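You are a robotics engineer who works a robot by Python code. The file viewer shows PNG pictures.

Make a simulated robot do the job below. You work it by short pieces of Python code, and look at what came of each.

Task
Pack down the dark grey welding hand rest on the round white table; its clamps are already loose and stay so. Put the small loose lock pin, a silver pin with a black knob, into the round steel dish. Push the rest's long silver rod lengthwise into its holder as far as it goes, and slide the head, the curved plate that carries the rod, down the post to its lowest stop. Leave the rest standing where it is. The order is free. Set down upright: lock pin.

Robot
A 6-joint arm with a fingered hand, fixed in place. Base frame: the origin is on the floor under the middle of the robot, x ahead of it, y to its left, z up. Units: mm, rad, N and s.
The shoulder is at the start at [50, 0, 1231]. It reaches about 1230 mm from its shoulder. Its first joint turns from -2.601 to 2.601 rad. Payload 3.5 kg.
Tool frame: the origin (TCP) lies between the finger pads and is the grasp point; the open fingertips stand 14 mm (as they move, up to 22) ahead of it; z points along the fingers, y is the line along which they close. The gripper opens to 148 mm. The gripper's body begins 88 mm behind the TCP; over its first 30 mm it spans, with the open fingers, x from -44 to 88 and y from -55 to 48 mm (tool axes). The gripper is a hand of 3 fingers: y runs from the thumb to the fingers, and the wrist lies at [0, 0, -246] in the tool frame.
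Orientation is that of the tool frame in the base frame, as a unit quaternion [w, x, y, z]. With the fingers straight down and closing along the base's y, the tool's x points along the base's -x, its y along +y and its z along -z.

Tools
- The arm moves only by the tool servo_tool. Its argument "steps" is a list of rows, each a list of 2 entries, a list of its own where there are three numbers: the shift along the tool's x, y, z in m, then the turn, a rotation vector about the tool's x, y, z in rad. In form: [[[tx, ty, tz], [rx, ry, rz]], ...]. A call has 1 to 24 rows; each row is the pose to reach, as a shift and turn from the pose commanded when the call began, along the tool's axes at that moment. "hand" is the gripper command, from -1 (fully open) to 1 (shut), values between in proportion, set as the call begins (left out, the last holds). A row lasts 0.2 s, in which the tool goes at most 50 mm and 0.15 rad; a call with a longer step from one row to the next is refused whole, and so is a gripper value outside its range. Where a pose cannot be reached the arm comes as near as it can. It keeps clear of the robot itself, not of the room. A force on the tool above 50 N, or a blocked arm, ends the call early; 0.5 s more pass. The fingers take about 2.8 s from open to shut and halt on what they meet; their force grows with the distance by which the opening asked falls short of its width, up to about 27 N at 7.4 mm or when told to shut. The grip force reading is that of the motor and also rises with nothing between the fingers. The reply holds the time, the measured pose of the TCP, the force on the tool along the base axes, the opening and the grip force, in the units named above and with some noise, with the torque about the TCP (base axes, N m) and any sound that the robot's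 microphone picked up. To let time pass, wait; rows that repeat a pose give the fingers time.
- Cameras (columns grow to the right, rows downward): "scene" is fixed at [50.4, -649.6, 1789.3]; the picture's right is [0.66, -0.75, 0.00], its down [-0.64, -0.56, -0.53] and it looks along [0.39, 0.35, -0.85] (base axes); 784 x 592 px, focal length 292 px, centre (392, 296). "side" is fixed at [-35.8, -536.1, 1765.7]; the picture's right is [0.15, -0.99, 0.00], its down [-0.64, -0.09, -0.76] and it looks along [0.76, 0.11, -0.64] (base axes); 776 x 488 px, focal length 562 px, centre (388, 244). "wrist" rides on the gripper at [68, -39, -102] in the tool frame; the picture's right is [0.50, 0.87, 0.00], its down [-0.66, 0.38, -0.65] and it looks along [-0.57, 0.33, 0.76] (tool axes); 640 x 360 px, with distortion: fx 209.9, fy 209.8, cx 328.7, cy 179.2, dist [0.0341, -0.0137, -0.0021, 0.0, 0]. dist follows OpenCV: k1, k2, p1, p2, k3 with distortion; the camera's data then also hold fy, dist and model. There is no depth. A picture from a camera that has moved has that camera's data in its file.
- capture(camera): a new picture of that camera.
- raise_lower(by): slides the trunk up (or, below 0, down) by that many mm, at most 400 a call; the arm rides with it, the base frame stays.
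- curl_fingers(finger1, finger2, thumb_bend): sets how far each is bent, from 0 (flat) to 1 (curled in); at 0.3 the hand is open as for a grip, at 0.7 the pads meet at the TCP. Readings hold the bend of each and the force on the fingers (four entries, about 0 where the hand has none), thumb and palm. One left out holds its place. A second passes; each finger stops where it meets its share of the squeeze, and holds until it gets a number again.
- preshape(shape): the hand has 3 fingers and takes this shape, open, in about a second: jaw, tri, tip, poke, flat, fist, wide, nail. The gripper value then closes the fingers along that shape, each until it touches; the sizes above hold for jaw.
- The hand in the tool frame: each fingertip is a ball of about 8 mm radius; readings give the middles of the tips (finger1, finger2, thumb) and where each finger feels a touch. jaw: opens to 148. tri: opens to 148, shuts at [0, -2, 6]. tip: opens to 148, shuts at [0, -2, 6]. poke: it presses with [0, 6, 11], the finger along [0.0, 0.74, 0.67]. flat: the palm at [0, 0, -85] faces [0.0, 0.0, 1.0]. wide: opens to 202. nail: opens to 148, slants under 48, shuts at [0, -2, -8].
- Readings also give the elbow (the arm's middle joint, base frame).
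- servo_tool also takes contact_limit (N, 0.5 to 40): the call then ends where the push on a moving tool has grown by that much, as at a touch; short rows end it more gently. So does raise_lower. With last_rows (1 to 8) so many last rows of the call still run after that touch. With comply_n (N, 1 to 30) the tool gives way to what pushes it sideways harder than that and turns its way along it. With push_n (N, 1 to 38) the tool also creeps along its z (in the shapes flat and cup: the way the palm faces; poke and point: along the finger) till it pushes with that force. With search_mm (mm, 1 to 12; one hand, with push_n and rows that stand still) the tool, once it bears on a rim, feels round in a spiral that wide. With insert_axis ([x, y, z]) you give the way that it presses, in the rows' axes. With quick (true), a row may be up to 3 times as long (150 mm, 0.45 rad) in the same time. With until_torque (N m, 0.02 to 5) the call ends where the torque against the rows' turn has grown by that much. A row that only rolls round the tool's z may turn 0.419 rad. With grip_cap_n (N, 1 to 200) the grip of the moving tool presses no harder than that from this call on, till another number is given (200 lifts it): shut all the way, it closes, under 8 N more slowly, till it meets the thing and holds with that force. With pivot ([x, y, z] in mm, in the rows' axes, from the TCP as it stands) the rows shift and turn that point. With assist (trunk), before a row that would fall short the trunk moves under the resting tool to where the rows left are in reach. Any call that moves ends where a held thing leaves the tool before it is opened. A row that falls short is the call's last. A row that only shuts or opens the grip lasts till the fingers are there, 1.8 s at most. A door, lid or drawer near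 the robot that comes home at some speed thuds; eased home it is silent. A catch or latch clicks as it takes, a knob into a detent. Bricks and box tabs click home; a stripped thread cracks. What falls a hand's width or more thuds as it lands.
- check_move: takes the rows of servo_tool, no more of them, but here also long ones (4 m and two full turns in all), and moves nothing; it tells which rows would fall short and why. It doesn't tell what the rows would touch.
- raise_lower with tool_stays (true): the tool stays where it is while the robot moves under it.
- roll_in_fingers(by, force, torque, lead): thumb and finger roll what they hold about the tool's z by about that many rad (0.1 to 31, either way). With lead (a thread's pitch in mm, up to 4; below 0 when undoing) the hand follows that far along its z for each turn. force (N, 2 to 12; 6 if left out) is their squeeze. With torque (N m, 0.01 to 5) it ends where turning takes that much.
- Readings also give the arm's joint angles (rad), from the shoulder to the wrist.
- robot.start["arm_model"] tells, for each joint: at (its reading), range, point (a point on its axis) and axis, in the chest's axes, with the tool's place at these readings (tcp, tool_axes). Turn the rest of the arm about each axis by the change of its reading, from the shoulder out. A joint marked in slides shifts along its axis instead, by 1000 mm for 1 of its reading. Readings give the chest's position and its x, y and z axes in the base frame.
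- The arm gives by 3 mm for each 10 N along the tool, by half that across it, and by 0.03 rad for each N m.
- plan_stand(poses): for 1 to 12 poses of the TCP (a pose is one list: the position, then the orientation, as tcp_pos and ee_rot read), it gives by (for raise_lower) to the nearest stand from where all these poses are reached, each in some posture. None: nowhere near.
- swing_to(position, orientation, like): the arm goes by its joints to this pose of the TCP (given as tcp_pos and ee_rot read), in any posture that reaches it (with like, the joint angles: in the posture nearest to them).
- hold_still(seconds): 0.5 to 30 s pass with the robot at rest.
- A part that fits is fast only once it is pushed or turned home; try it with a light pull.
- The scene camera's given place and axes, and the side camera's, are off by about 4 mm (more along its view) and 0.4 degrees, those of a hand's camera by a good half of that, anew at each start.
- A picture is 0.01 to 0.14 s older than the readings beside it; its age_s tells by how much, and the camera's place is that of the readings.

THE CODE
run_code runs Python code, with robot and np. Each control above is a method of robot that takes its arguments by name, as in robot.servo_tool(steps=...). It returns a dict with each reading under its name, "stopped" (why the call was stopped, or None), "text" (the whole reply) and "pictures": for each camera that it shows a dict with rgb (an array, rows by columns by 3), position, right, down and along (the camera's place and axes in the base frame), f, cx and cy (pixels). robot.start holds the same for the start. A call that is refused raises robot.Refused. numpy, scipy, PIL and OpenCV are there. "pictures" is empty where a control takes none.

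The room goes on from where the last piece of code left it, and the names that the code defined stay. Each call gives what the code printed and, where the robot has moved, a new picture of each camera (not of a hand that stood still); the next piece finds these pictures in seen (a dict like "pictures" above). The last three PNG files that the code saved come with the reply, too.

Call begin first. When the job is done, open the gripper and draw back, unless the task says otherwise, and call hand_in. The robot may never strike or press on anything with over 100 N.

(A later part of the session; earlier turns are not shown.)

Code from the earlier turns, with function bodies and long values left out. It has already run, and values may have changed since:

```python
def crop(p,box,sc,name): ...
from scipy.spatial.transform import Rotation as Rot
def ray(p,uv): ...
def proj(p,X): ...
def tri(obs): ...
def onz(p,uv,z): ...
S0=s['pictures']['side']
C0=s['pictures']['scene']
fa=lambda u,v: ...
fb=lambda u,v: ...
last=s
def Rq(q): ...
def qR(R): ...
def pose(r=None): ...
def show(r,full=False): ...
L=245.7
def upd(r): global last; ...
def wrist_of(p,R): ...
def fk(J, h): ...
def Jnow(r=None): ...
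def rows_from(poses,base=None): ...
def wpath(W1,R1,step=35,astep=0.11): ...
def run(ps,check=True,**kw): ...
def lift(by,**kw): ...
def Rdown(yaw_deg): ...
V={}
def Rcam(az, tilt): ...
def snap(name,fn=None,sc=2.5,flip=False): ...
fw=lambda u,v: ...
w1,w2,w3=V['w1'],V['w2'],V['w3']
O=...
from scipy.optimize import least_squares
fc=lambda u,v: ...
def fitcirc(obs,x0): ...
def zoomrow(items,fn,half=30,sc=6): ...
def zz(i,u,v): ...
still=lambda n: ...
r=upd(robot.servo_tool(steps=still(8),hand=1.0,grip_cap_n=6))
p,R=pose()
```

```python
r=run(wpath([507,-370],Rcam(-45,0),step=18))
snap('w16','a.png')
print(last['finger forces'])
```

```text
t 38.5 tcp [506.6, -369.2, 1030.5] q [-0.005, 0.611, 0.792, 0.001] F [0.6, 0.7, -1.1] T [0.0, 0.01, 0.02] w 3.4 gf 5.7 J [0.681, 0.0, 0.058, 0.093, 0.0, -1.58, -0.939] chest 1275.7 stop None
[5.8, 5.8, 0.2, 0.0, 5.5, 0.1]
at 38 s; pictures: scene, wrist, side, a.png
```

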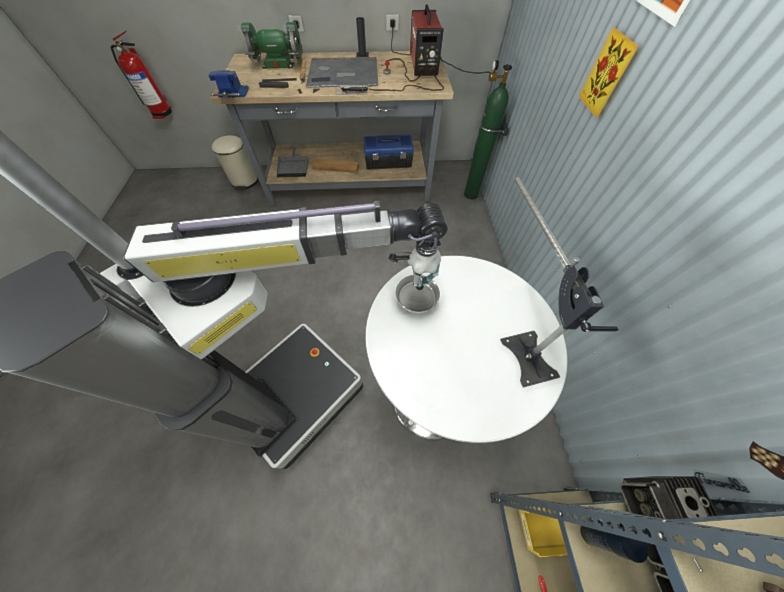

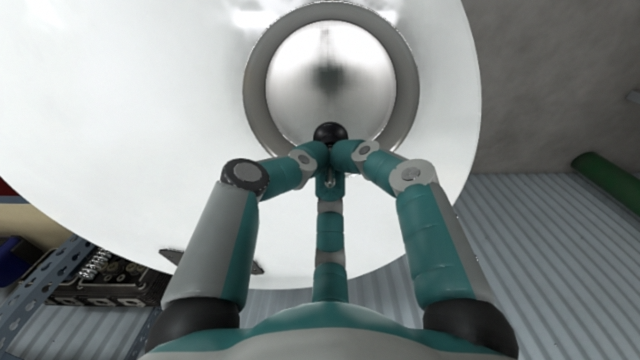

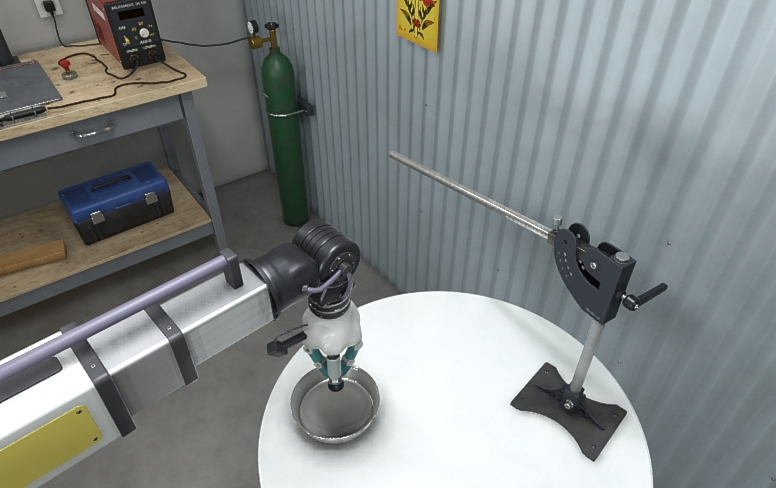

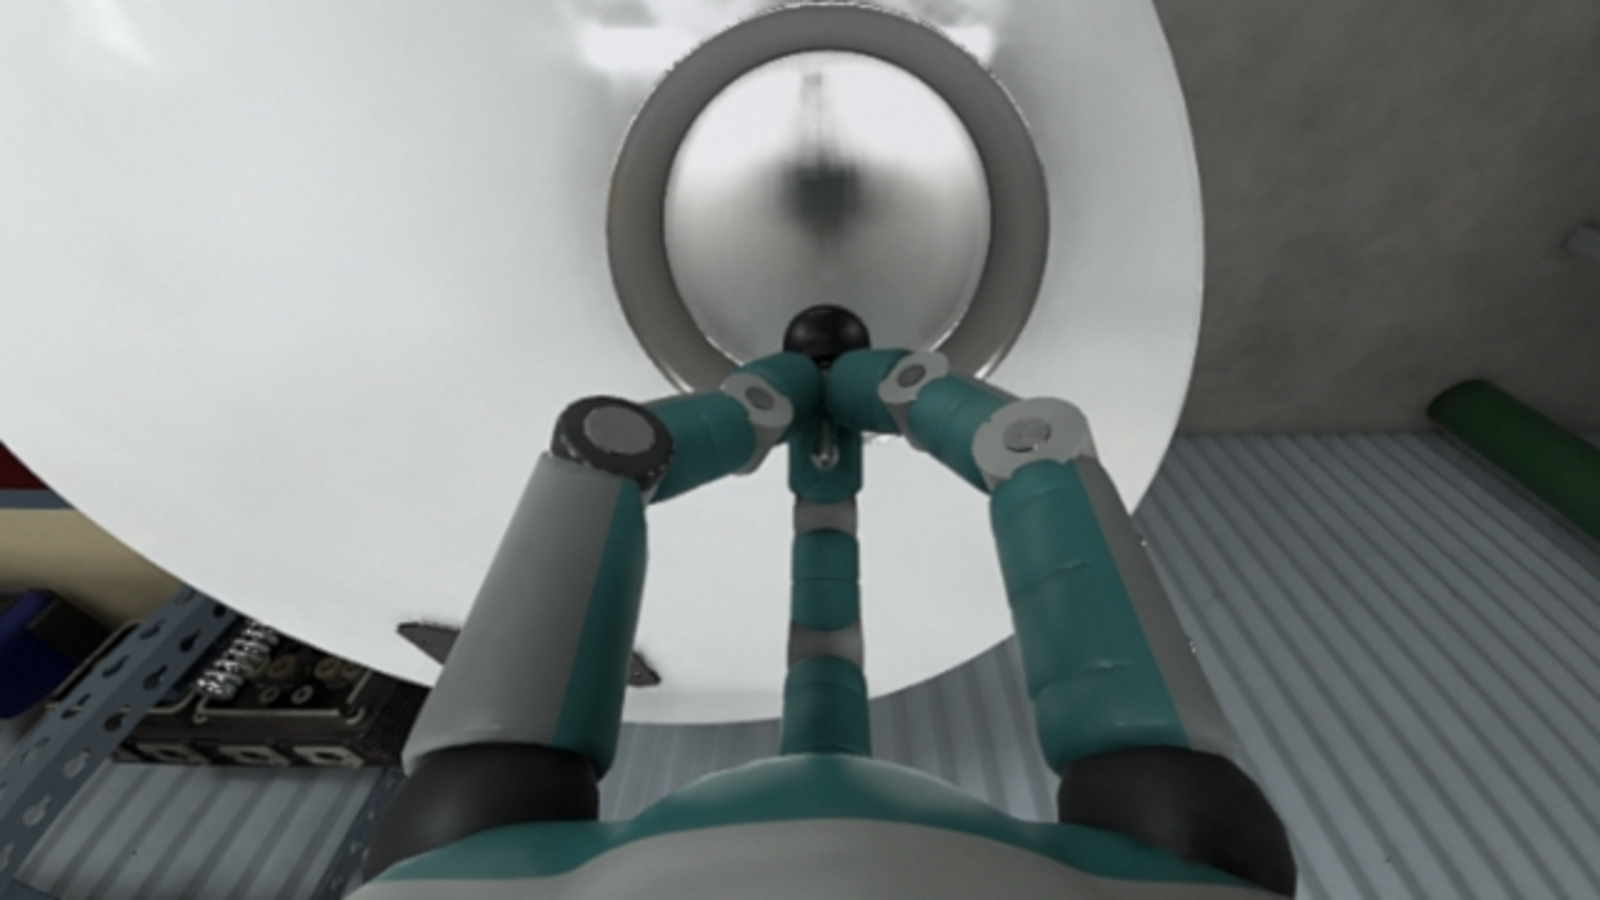

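```python
lift(-54,contact_limit=3)
def meanF(t=0.8):
    r=upd(robot.hold_still(seconds=t)); return np.array(r.get('mean force',r['ft_force']))
F0=meanF();print(F0,last['text'][:300])
for i in range(10):
    r=upd(robot.raise_lower(by=-2.5,contact_limit=2))
    F=meanF(0.6)
    print(last['tcp_pos'],np.round(F-F0,2).tolist(),r['stopped'],last['finger forces'])
    if r['stopped'] or F[2]-F0[2]>0.6: break
snap('w17')
p,R=pose()
zf=zoomrow([(V['w17'],p+R@np.array([0,0,8]))],'a.png',half=60,sc=6)
```

```text
t 42.3 tcp [507.2, -370.2, 976.2] q [-0.005, 0.611, 0.792, 0.001] F [0.4, 0.5, 0.4] T [0.01, 0.0, 0.01] w 1.0 gf 6.2 J [0.681, 0.0, 0.058, 0.093, 0.0, -1.581, -0.939] chest 1221.7 stop None
[-0.3  0.1 -0.1] time_s: 43.1
tcp_pos: [507.2, -370.2, 976.2]
ee_rot: [-0.005, 0.611, 0.792, 0.001]
ft_force: [-0.4, 0.0, 0.1]
mean force: [-0.31, 0.08, -0.06]
wrist_torque: [0.0, 0.01, -0.04]
grip_width: 1.1
gripper_force: 6.0
shape: tip
bend: [0.7, 0.7, 0.7]
finger forces: [5.7, 5.6, 0.0, 0.1, 5.5, 0.1]
fingertips
[506.5, -370.5, 973.7] [0.23, 0.18, -0.21] None [5.7, 5.5, 0.0, 0.0, 5.6, 0.0]
[506.9, -370.2, 971.9] [0.52, 0.3, -0.02] None [5.7, 5.5, 0.0, 0.0, 5.5, 0.0]
[506.3, -369.6, 970.3] [0.09, -0.24, 1.37] the force on the tool changed by as much as was asked; the commanded pose is now the measured one [6.2, 6.0, 0.0, 0.1, 5.9, 0.0]
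origins [(267, 100)] tile 720 scale 6
at 47 s; pictures: scene, wrist, side, a.png
```

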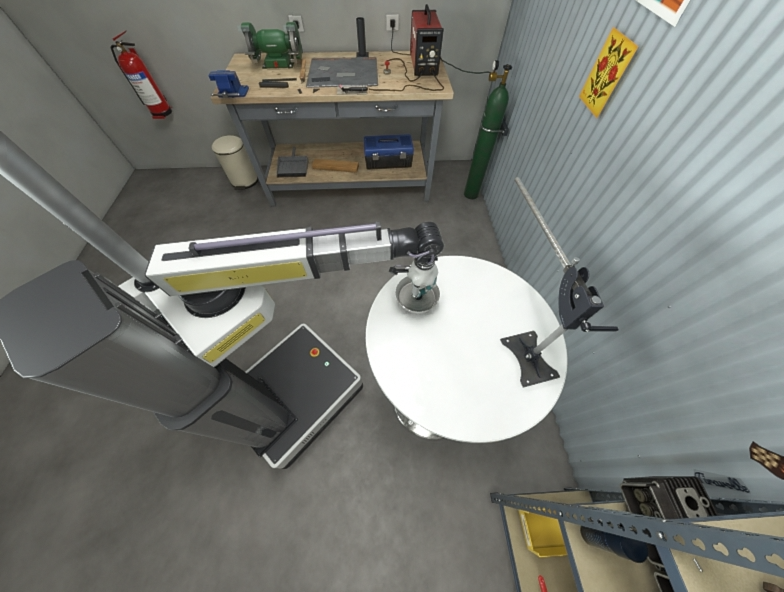

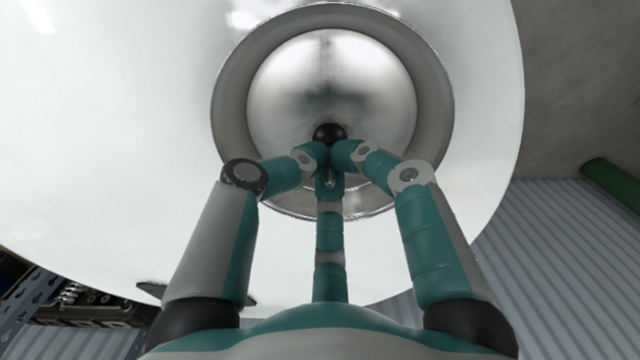

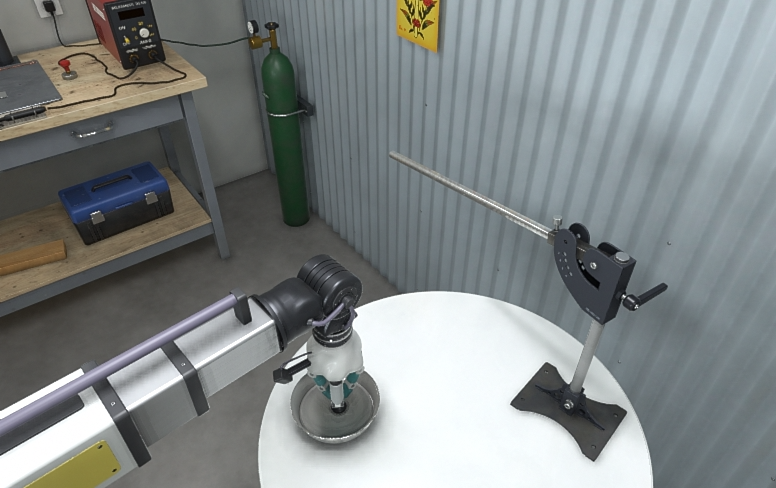

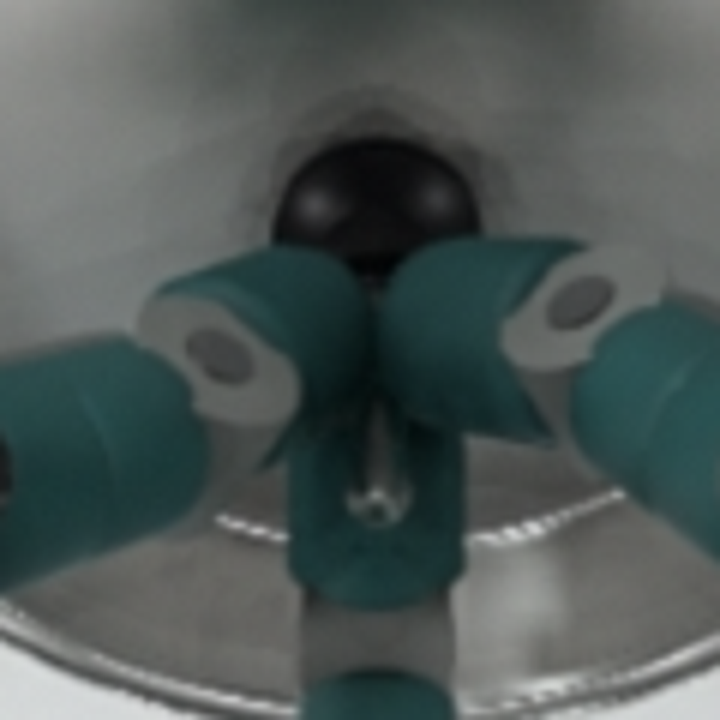

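```python
r=upd(robot.servo_tool(steps=still(4),hand=0.85));show(r);print(r['finger forces'])
snap('w18')
r=upd(robot.servo_tool(steps=still(4),hand=0.5));show(r);print(r['finger forces'])
robot.hold_still(seconds=1)
snap('w19')
p,R=pose()
zf=zoomrow([(V[k],p+R@np.array([0,0,8])) for k in ['w18','w19']],'a.png',half=60,sc=6)
```

```text
t 49.1 tcp [506.4, -369.6, 970.2] q [-0.005, 0.611, 0.792, 0.001] F [-0.2, 0.2, -0.1] T [0.01, 0.0, -0.02] w 10.3 gf 0.1 J [0.681, 0.0, 0.058, 0.093, 0.0, -1.581, -0.939] chest 1216.2 stop None
[0.1, 0.0, 0.0, 0.1, 0.1, 0.0]
t 50.8 tcp [506.4, -369.6, 970.2] q [-0.005, 0.611, 0.792, 0.001] F [-0.1, -1.0, 0.1] T [0.0, 0.0, 0.02] w 35.9 gf 0.1 J [0.681, 0.0, 0.058, 0.093, 0.0, -1.581, -0.939] chest 1216.2 stop None
[0.0, 0.0, 0.0, 0.1, 0.1, 0.1]
origins [(267, 100), (267, 100)] tile 720 scale 6
at 52 s; pictures: scene, wrist, side, a.png
```

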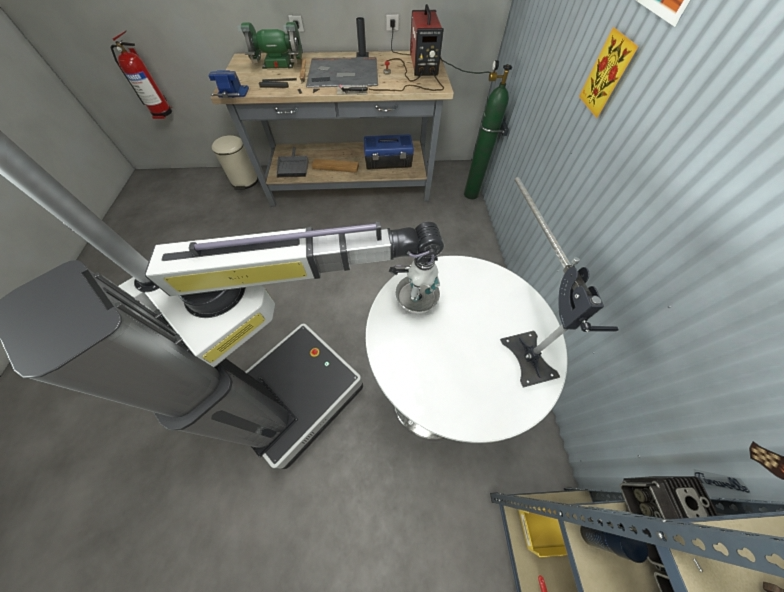

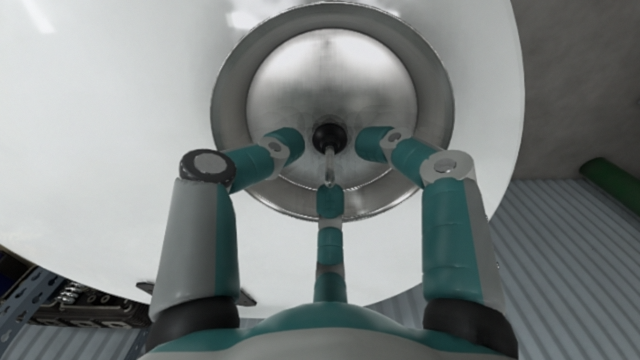

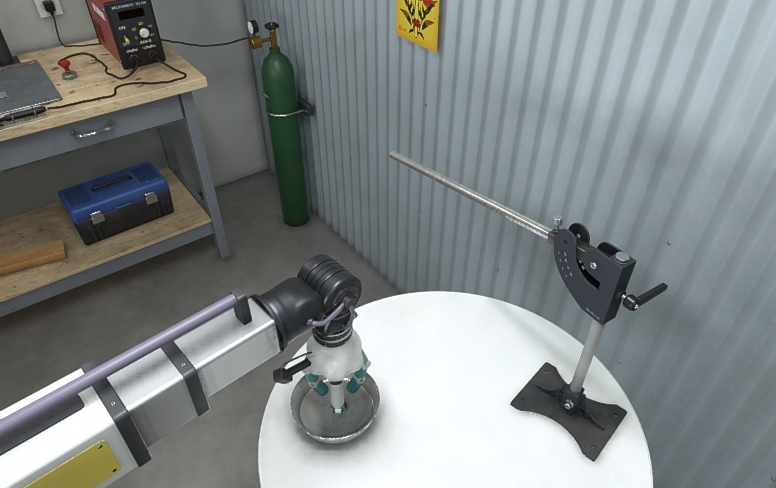

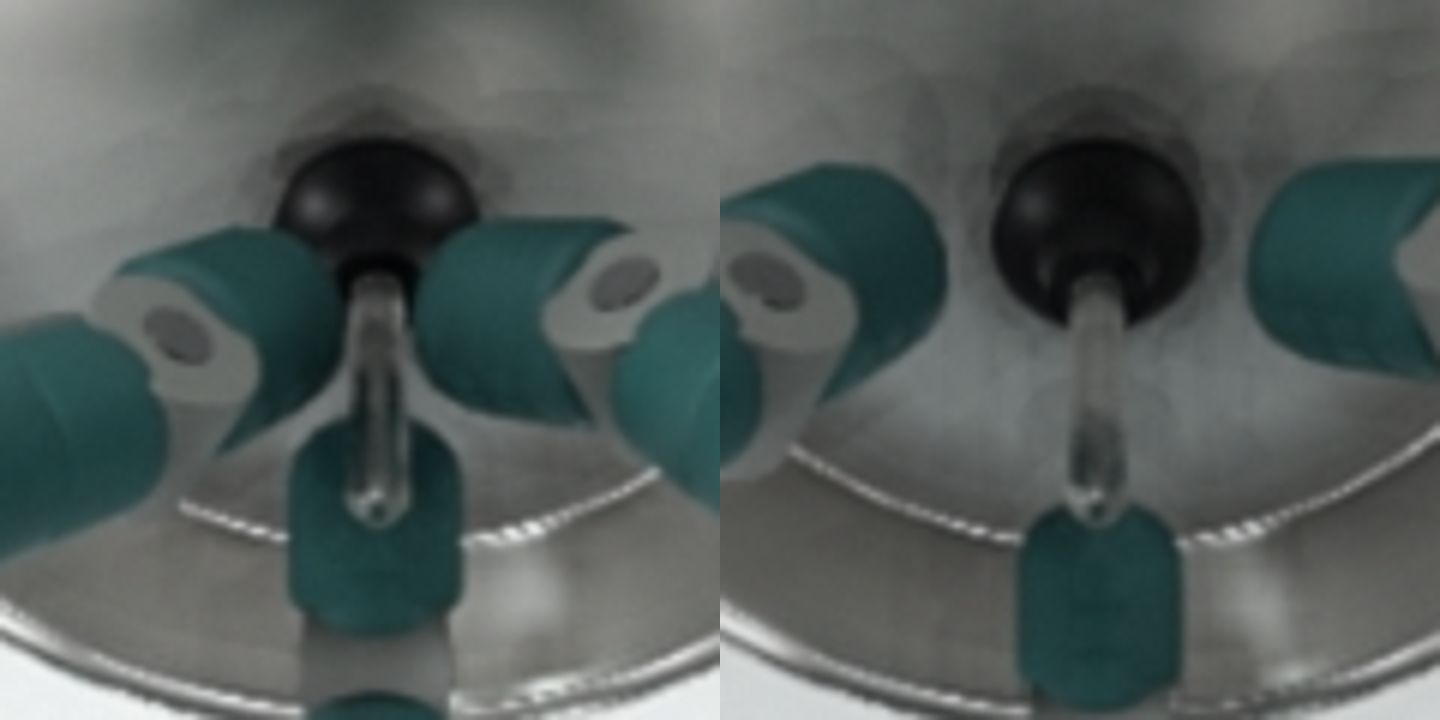

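```python
lift(50,contact_limit=3)
lift(175)
r=upd(robot.servo_tool(steps=still(2),hand=-1,grip_cap_n=200))
r=run(wpath([480,-520],Rcam(-60,30)))
snap('h1','a.png')
```

```text
t 55.3 tcp [507.0, -369.8, 1019.9] q [-0.005, 0.611, 0.792, 0.001] F [-0.3, -0.4, -1.1] T [0.0, -0.02, -0.03] w 35.9 gf 0.0 J [0.681, 0.0, 0.059, 0.093, 0.0, -1.581, -0.939] chest 1265.6 stop None
t 57.6 tcp [505.8, -370.0, 1194.9] q [-0.005, 0.611, 0.792, 0.001] F [0.8, 0.7, 0.4] T [-0.01, 0.02, -0.01] w 35.9 gf 0.0 J [0.681, 0.0, 0.059, 0.093, 0.0, -1.581, -0.939] chest 1440.1 stop None
t 62.2 tcp [541.1, -626.5, 1228.4] q [0.25, 0.684, 0.682, -0.068] F [0.0, -0.9, -0.6] T [-0.02, 0.0, 0.0] w 147.6 gf 0.1 J [0.88, 0.0, 0.103, 0.133, -0.099, -1.054, -0.852] chest 1439.1 stop None
at 62 s; pictures: scene, wrist, side, a.png
```

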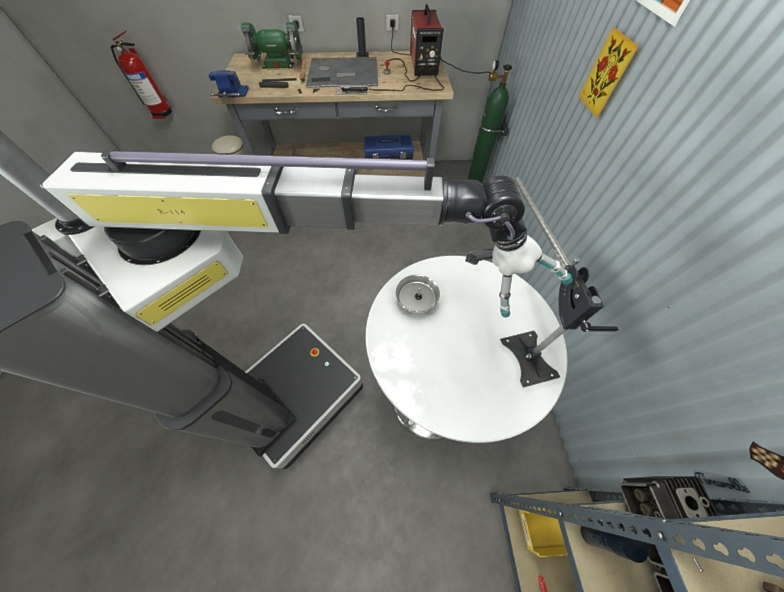

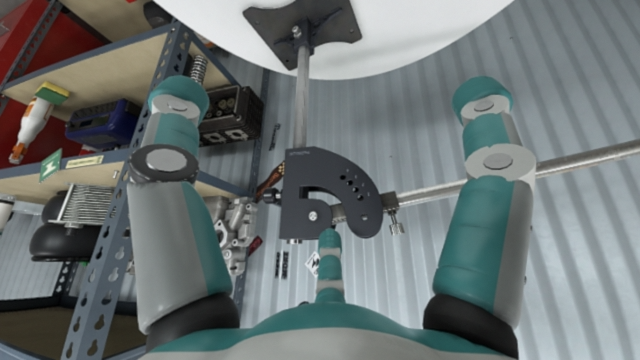

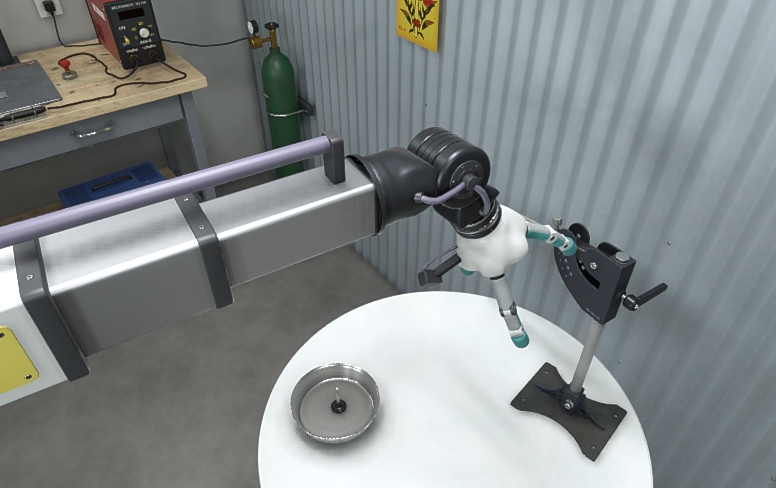

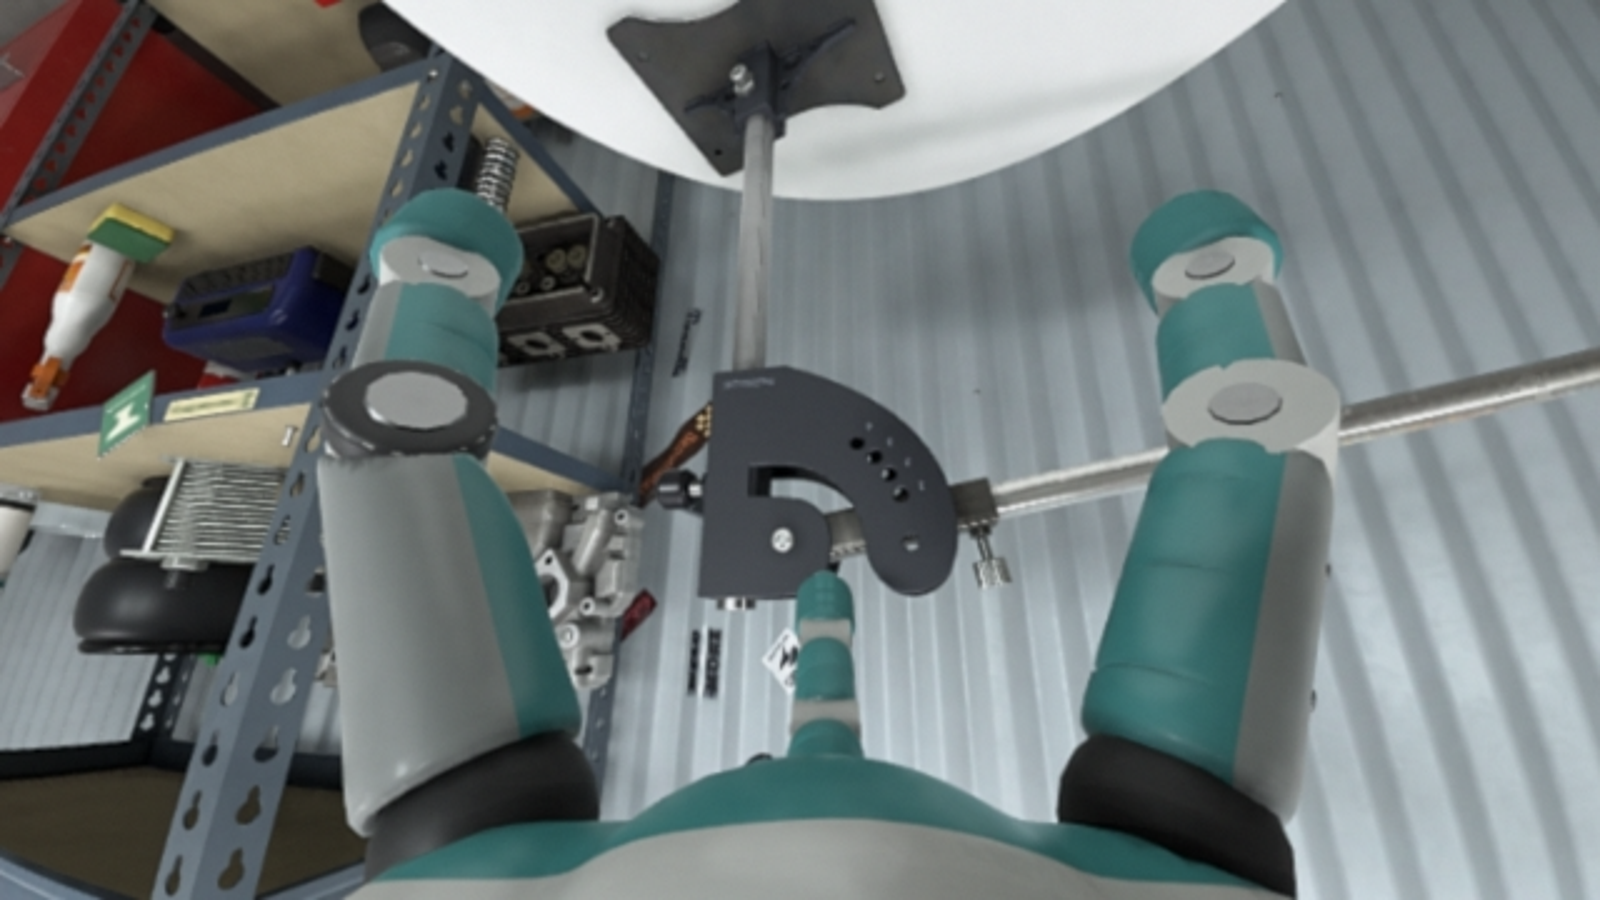

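```python
def tips(r=None):
    r=r or last;p,R=pose(r);return np.array([p+R@np.array(t) for t in r['fingertips']])
print(tips())
r=run(wpath([450,-480],Rcam(-60,30)))
r=run(wpath([345,-590],Rcam(-35,40)));print(tips())
snap('h2','a.png')
r=run(wpath([400,-500],Rcam(-55,40)))
r=run(wpath([590,-450],Rcam(-80,38)));print(tips())
snap('h3','b.png')
```

```text
[[ 586.9 -563.7 1202.4]
 [ 578.3 -690.9 1264.2]
 [ 463.5 -633.9 1202.5]]
t 63.1 tcp [511.7, -587.1, 1226.6] q [0.252, 0.68, 0.685, -0.068] F [-0.2, -0.1, -0.2] T [0.01, 0.0, -0.03] w 147.6 gf 0.0 J [0.876, 0.0, 0.077, 0.108, -0.096, -1.052, -0.859] chest 1439.1 stop None
t 64.5 tcp [474.2, -680.2, 1251.3] q [0.341, 0.507, 0.791, -0.014] F [0.8, -0.2, 0.6] T [0.01, 0.01, -0.02] w 147.6 gf 0.0 J [1.108, 0.0, 0.094, 0.124, 0.379, -0.972, -1.656] chest 1439.1 stop None
[[ 493.4 -606.7 1220.6]
 [ 529.  -718.9 1299.4]
 [ 411.1 -722.4 1219.9]]
t 65.8 tcp [489.5, -628.7, 1252.6] q [0.333, 0.633, 0.695, -0.075] F [-0.1, -0.9, 0.6] T [-0.02, -0.02, -0.04] w 147.6 gf 0.1 J [0.962, 0.0, 0.07, 0.099, 0.002, -0.876, -1.054] chest 1439.1 stop None
t 67.2 tcp [618.2, -600.1, 1246.8] q [0.296, 0.776, 0.54, -0.138] F [-0.6, 0.5, 1.1] T [-0.02, -0.01, 0.01] w 147.6 gf 0.1 J [0.693, 0.0, 0.119, 0.147, -0.471, -1.084, -0.218] chest 1439.1 stop None
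[[ 683.6 -560.8 1216.8]
 [ 629.8 -667.7 1292.7]
 [ 543.5 -584.3 1216.4]]
at 67 s; pictures: scene, wrist, side, a.png, b.png
```

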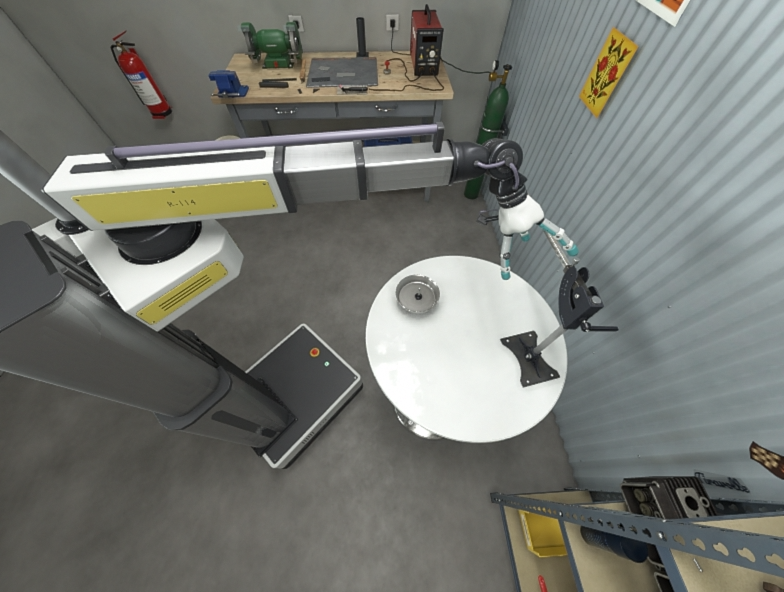

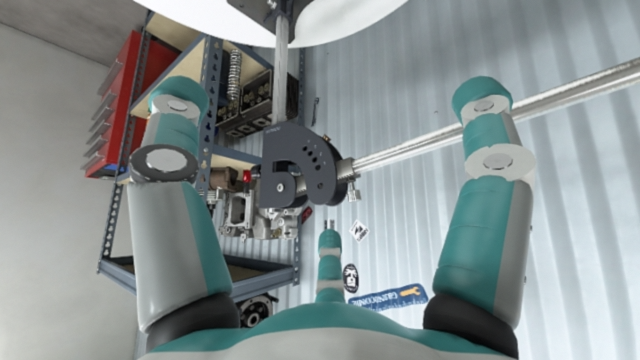

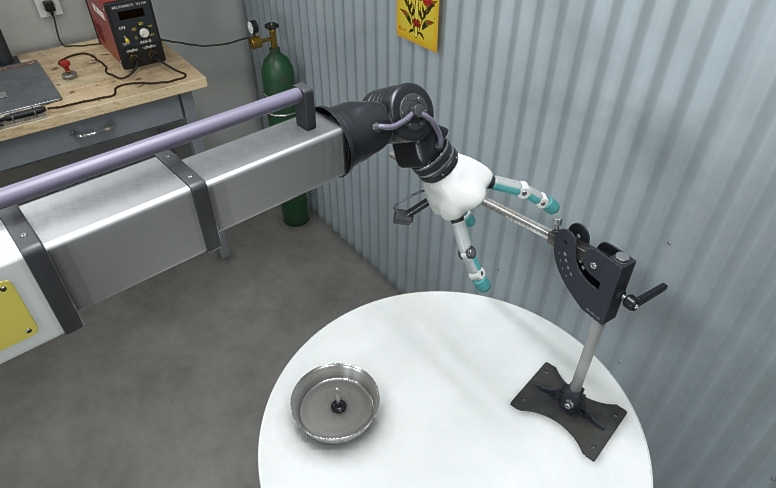

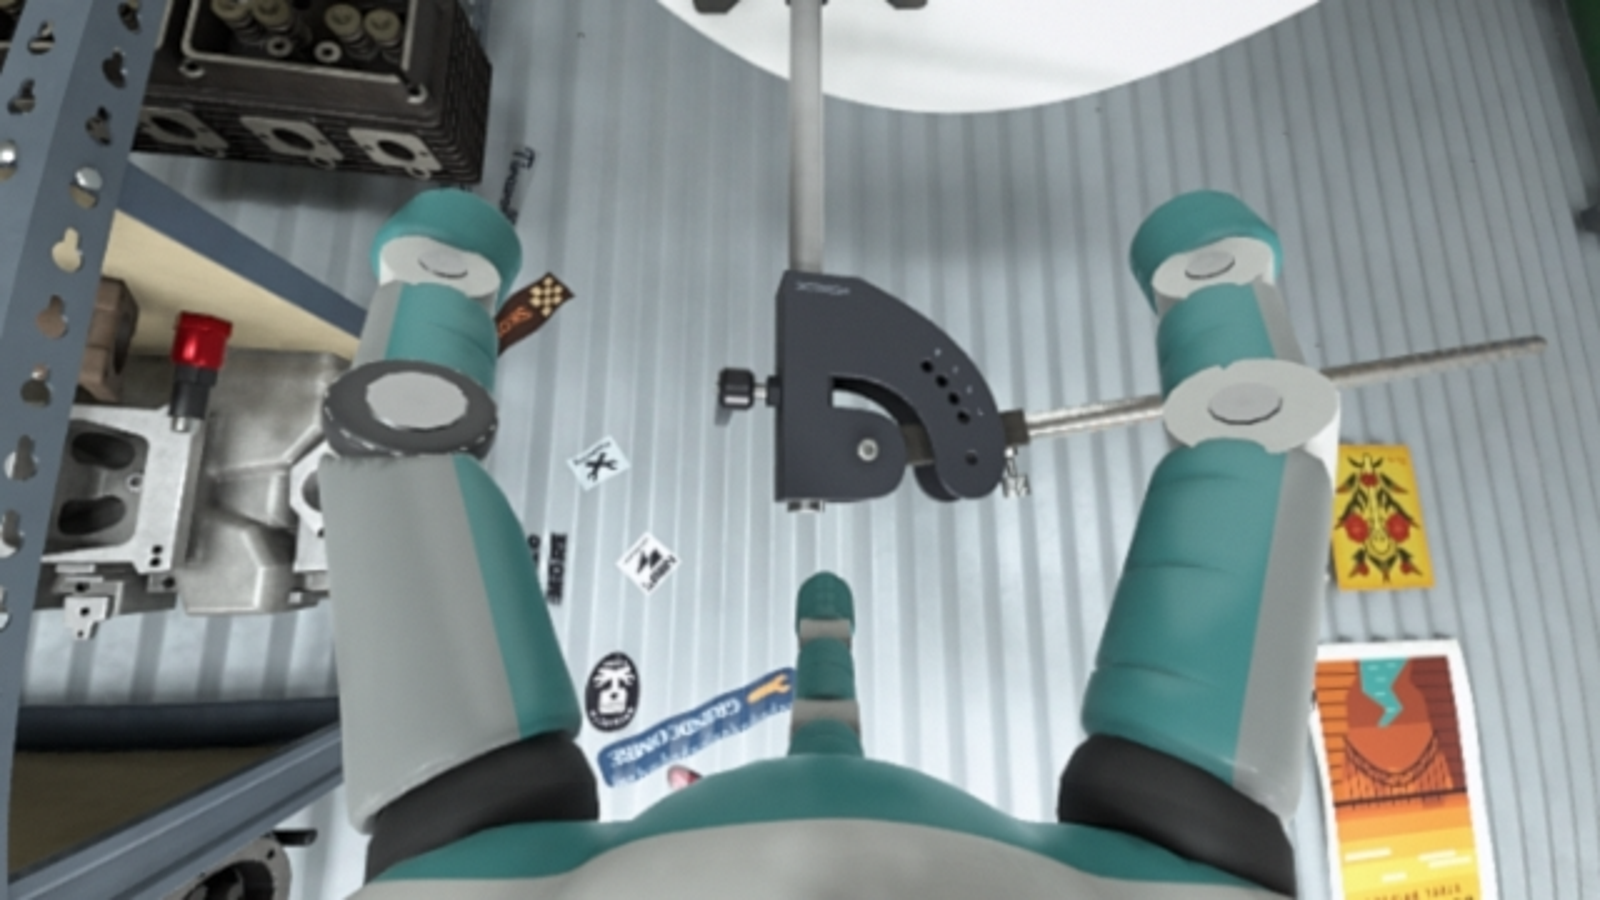

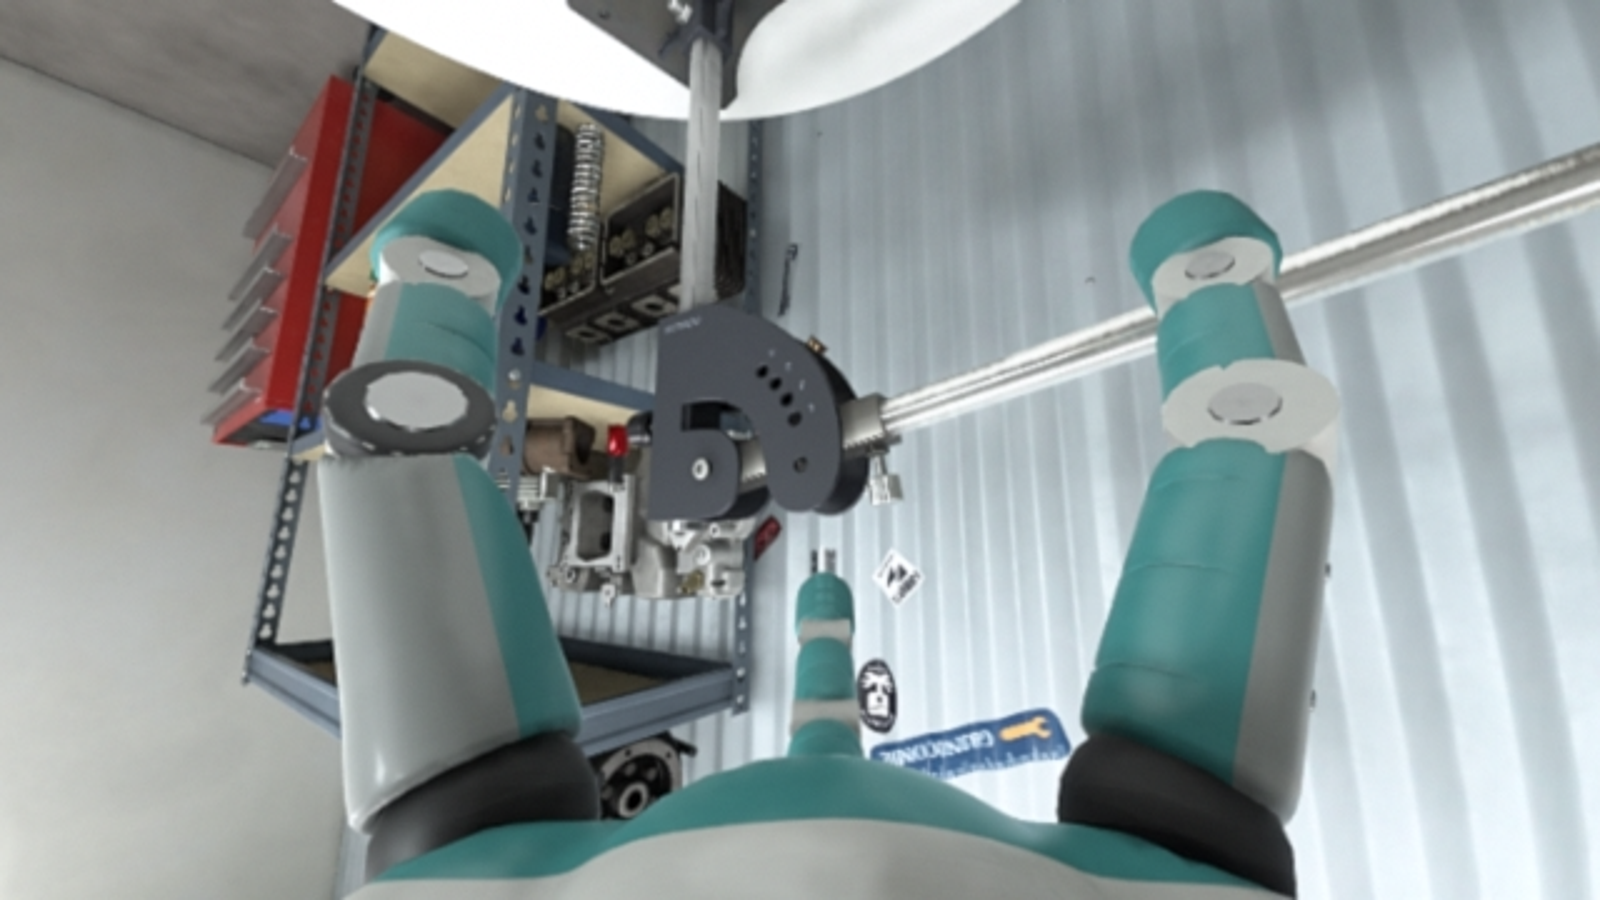

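```python
h1,h2,h3=V['h1'],V['h2'],V['h3']
O['pivot']+=[(h1,fw(783,540)),(h2,fw(868,450)),(h3,fw(701,468))]
O['headtop']+=[(h1,fw(699,596)),(h2,fw(791,500)),(h3,fw(648,520))]
O['headbot']+=[(h1,fw(714,372)),(h2,fw(792,277)),(h3,fw(659,319))]
O['lobehole']=[(S0,fa(685,390)),(C0,fb(510,573)),(h1,fw(910,543)),(h2,fw(972,459)),(h3,fw(800,464)),(w3,(230+301/6,20+1066/6))]
O['hole1']=[(h1,fw(857,443)),(h2,fw(927,366)),(h3,fw(762,372))]
O['hole4']=[(h1,fw(901,494)),(h2,fw(963,416)),(h3,fw(795,418))]
O['cap']=[(S0,fa(882,442)),(C0,fb(631,696)),(h1,fw(737,609)),(h2,fw(806,511))]
O['screw']=[(S0,fa(656,306)),(C0,fb(533,497)),(h1,fw(995,584)),(h2,fw(1018,495)),(h3,fw(886,503))]
O['mouth']=[(h1,fw(993,499)),(h2,fw(1023,425)),(h3,fw(882,416))]
O['rodtip']+=[(h2,fw(1542,343))]
O['c2']+=[(h1,fw(608,31)),(V['w9'],fw(113,349)),(V['w5'],fw(269,502))]
O['c3']+=[(h1,fw(904,95)),(V['w5'],fw(624,587))]
O['c1']+=[(V['w9'],fw(431,286)),(V['w5'],fw(529,460))]
O['c4']=[(S0,fa(900,990)),(C0,fb(450,1085)),(h1,fw(724,176))]
O['knob']+=[(V['w5'],(302+188/6,155+128/6)),(V['w6'],(289+209/6,88+141/6)),(V['w7'],(304+193/6,87+138/6)),(V['w8'],(296+204/6,78+146/6)),(V['w11'],(330.4,135.6))]
O['pintop']+=[(V['w5'],(302+192/6,155+304/6)),(V['w6'],(289+204/6,88+295/6)),(V['w7'],(304+201/6,87+293/6)),(V['w8'],(296+205/6,78+296/6)),(V['w11'],(330.5,181.5))]
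def kind(p): return 2 if 'dist' in p else (0 if p['f']>400 else 1)
def corr(p,c=None):
    c=(CC if c is None else c)[kind(p)]
    M=np.stack([p['right'],p['down'],p['along']],1)
    M2=M@Rot.from_rotvec(c[:3]).as_matrix()
    q=dict(p);q['position']=np.array(p['position'])+M@c[3:];q['right'],q['down'],q['along']=M2.T
    return q
names=list(O)
X0=np.array([tri(O[k])[0] for k in names])
def res(x):
    c=x[:18].reshape(3,6);X=x[18:].reshape(-1,3);out=[]
    for k,Xi in zip(names,X):
        for p,uv in O[k]: out+=list((proj(corr(p,c),Xi)-np.array(uv))/0.7)
    sg=np.array([[.007]*3+[4,4,6],[.007]*3+[4,4,6],[.005]*3+[2,2,3]])
    return np.r_[out,(c/sg).ravel()]
rr=least_squares(res,np.r_[np.zeros(18),X0.ravel()],loss='soft_l1',x_scale=np.r_[np.tile([.005]*3+[3]*3,3),np.ones(X0.size)*3])
CC=rr.x[:18].reshape(3,6);print(np.round(CC,4).tolist(),np.sqrt(np.mean(rr.fun**2))*0.7)
P=dict(zip(names,rr.x[18:].reshape(-1,3)))
for k in names: print(k,P[k],np.round([np.linalg.norm(proj(corr(p),P[k])-np.array(uv)) for p,uv in O[k]],1))
d=P['rodtip']-P['mouth'];print('rod',np.linalg.norm(d),np.degrees(np.arctan2(d[1],d[0])),np.degrees(np.arcsin(d[2]/np.linalg.norm(d))))
az=np.arctan2(d[1],d[0]);A=np.array([np.cos(az),np.sin(az),0]);Lt=np.array([np.sin(az),-np.cos(az),0]);Z=np.array([0,0,1.])
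O0=np.array([*P['cap'][:2],0])
def H(X): X=np.array(X)-O0;return np.stack([X@A,X@Lt,X@Z],-1)
def B(a,l,z): return O0+a*A+l*Lt+z*Z
for k in names: print(k,H(P[k]))
```

```text
[[0.0028, -0.0013, -0.0039, 0.3475, 2.3234, 10.0559], [-0.003, 0.0037, -0.0081, 0.1529, -0.7772, 5.3896], [0.0007, -0.0041, -0.0011, -0.408, -1.7594, -2.242]] 0.5940181532119855
rodtip [ 996.8 -388.7 1137.2] [0.6 0.3 0.7 0.2 0.4]
pivot [ 579.9 -729.8 1238.1] [0.2 0.4 0.2 0.7 0.  0.6]
knob [ 671.8 -534.8  917.6] [0.1 0.2 0.2 0.2 1.3 0.4 1.  1.  0.3]
pintop [ 672.2 -535.   968.9] [0.1 0.1 0.8 0.2 0.1 1.5 0.6 0.8 1.4 0.2]
c1 [ 566.8 -663.5  914.5] [0.1 0.4 0.8 1.  0.8 0.5]
c2 [ 478.6 -792.6  918.6] [0.2 0.4 0.4 1.5 0.5 0.1 0.5]
c3 [ 665.4 -730.9  917.3] [0.8 0.7 0.8 0.6 1.6 0.5]
bolt [ 553.3 -751.9  952.2] [0.5 0.5 0.5 0.2]
headbot [ 552.9 -758.5 1152.5] [1.4 0.4 1.2 0.6 3.5 1.2]
headtop [ 553.4 -758.8 1261. ] [0.8 1.9 0.8 0.4 3.3 0.4]
screw [ 657.3 -684.5 1256.9] [0.6 0.2 0.9 0.3 0.3]
mouth [ 655.1 -679.4 1221.5] [0.5 1.3 0.2]
lobehole [ 623.5 -696.5 1240.4] [0.5 0.6 1.2 0.3 0.6 0.8]
hole1 [ 606.9 -711.2 1194.5] [0.6 0.5 0.2]
hole4 [ 621.3 -699.2 1219.1] [0.7 0.5 0.2]
cap [ 571.5 -759.2 1266.3] [0.2 0.5 0.2 0.4]
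c4 [ 578.4 -859.8  918.6] [0.7 0.3 1. ]
rod 456.4998835412166 40.395476868422705 -10.649124998685659
rodtip [ 564.1   -6.5 1137.2]
pivot [  25.5  -17.  1238.1]
knob [ 221.8 -105.9  917.6]
pintop [ 222.  -105.5  968.9]
c1 [ 58.4 -75.9 914.5]
c2 [-92.4 -34.8 918.6]
c3 [ 89.9  39.4 917.3]
bolt [ -9.1 -17.3 952.2]
headbot [ -13.7  -12.6 1152.5]
headtop [ -13.5  -12.1 1261. ]
screw [ 113.8   -1.2 1256.9]
mouth [ 115.4   -6.5 1221.5]
lobehole [  80.3  -14.  1240.4]
hole1 [  58.1  -13.6 1194.5]
hole4 [  76.8  -13.5 1219.1]
cap [   0.     0.  1266.3]
c4 [-60.   81.1 918.6]
at 67 s; pictures: none, as the robot has not moved
```

```python
az=np.radians(41.0);A=np.array([np.cos(az),np.sin(az),0]);Lt=np.array([np.sin(az),-np.cos(az),0])
p,R=pose();w=corr(V['h3'])
rad=R@np.array([.866,.5,0]);nrm=R@np.array([.5,-.866,0])
for nm,uv,off in [('dist joint',(1210,264),9),('mid joint',(1244,402),11),('tip end',(1205,190),0),('base',(1175,790),8),('pad in',(1131,255),0),('pad out',(1281,255),0)]:
    o,d=ray(w,fw(*uv));t=(off-(o-p)@nrm)/(d@nrm);X=o+t*d-p
    print(nm,round(X@rad,1),round(X@R[:,2],1))
# wall plane from marks
for nm,obs in [('rivet',[(V['h1'],fw(978,391)),(V['h3'],fw(1090,281)),(w3,fw(947,338))]),('poster',[(S0,(438,52)),(V['h2'],fw(1409,446))]),('floor1',None)]:
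    if obs: print(nm,tri([(corr(a),b) for a,b in obs]))
print([onz(corr(S0),uv,0) for uv in [(340,238),(398,290)]],[onz(corr(C0),uv,0) for uv in [(485,200),(505,262),(560,430),(580,490)]])
```

```text
dist joint 76.8 -15.5
mid joint 64.9 -47.7
tip end 93.9 22.9
base 39.8 -84.8
pad in 74.7 12.0
pad out 90.1 -9.1
rivet (array([ 1025.5, -1020.6,   944.1]), [array([-0.3,  0.1]), array([ 0.4, -0.5]), array([-0.1,  0.3])])
poster (array([1397.9, -415. , 1183.1]), [array([-14. ,   8.4]), array([-14.4,   7.4])])
[array([2051.9,   15.9,    0. ]), array([1735.4, -316.3,   -0. ])] [array([2193.4,  128.8,    0. ]), array([1693.7, -369.8,    0. ]), array([  852.3, -1215.6,     0. ]), array([  655.2, -1416.4,     0. ])]
at 67 s; pictures: none, as the robot has not moved
```

```python
Rp=Rcam(-49,67)
t2=np.array(last['fingertips'][1]);print(t2)
def W_for_tip(X,R,t): return np.array(X)-R@t-L*R[:,2]
Wt=W_for_tip(B(29,11,1300),Rp,t2);print(Wt)
r=run(wpath([500,-430],Rcam(-65,55)))
r=run(wpath(Wt[:2],Rp));print(H(tips()))
lift(-70);print(H(tips()))
snap('p1','a.png')
```

```text
[-71.2  41.3   6.2]
[ 427.2 -549.3 1322.7]
t 68.4 tcp [582.6, -613.0, 1300.1] q [0.44, 0.652, 0.602, -0.138] F [-1.7, 1.0, -0.7] T [-0.02, 0.02, 0.01] w 147.6 gf 0.0 J [0.766, 0.0, 0.077, 0.105, -0.468, -0.7, -0.464] chest 1439.1 stop None
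t 69.6 tcp [577.1, -721.1, 1342.9] q [0.544, 0.531, 0.644, -0.089] F [0.0, -0.2, 0.9] T [-0.01, 0.02, 0.02] w 147.6 gf 0.1 J [0.969, 0.0, 0.101, 0.127, 0.264, -0.419, -1.33] chest 1439.1 stop None
[[ 100.4  -35.  1303.4]
 [  29.2   13.  1416.2]
 [ -41.6  -35.1 1302.6]]
t 70.9 tcp [577.5, -720.8, 1272.9] q [0.543, 0.532, 0.643, -0.089] F [-1.2, 0.6, 0.0] T [0.03, 0.03, 0.01] w 147.6 gf 0.1 J [0.969, 0.0, 0.099, 0.127, 0.26, -0.419, -1.326] chest 1370.8 stop None
[[ 101.   -34.9 1233.5]
 [  29.6   13.1 1346.1]
 [ -41.   -35.3 1232.5]]
at 71 s; pictures: scene, wrist, side, a.png
```

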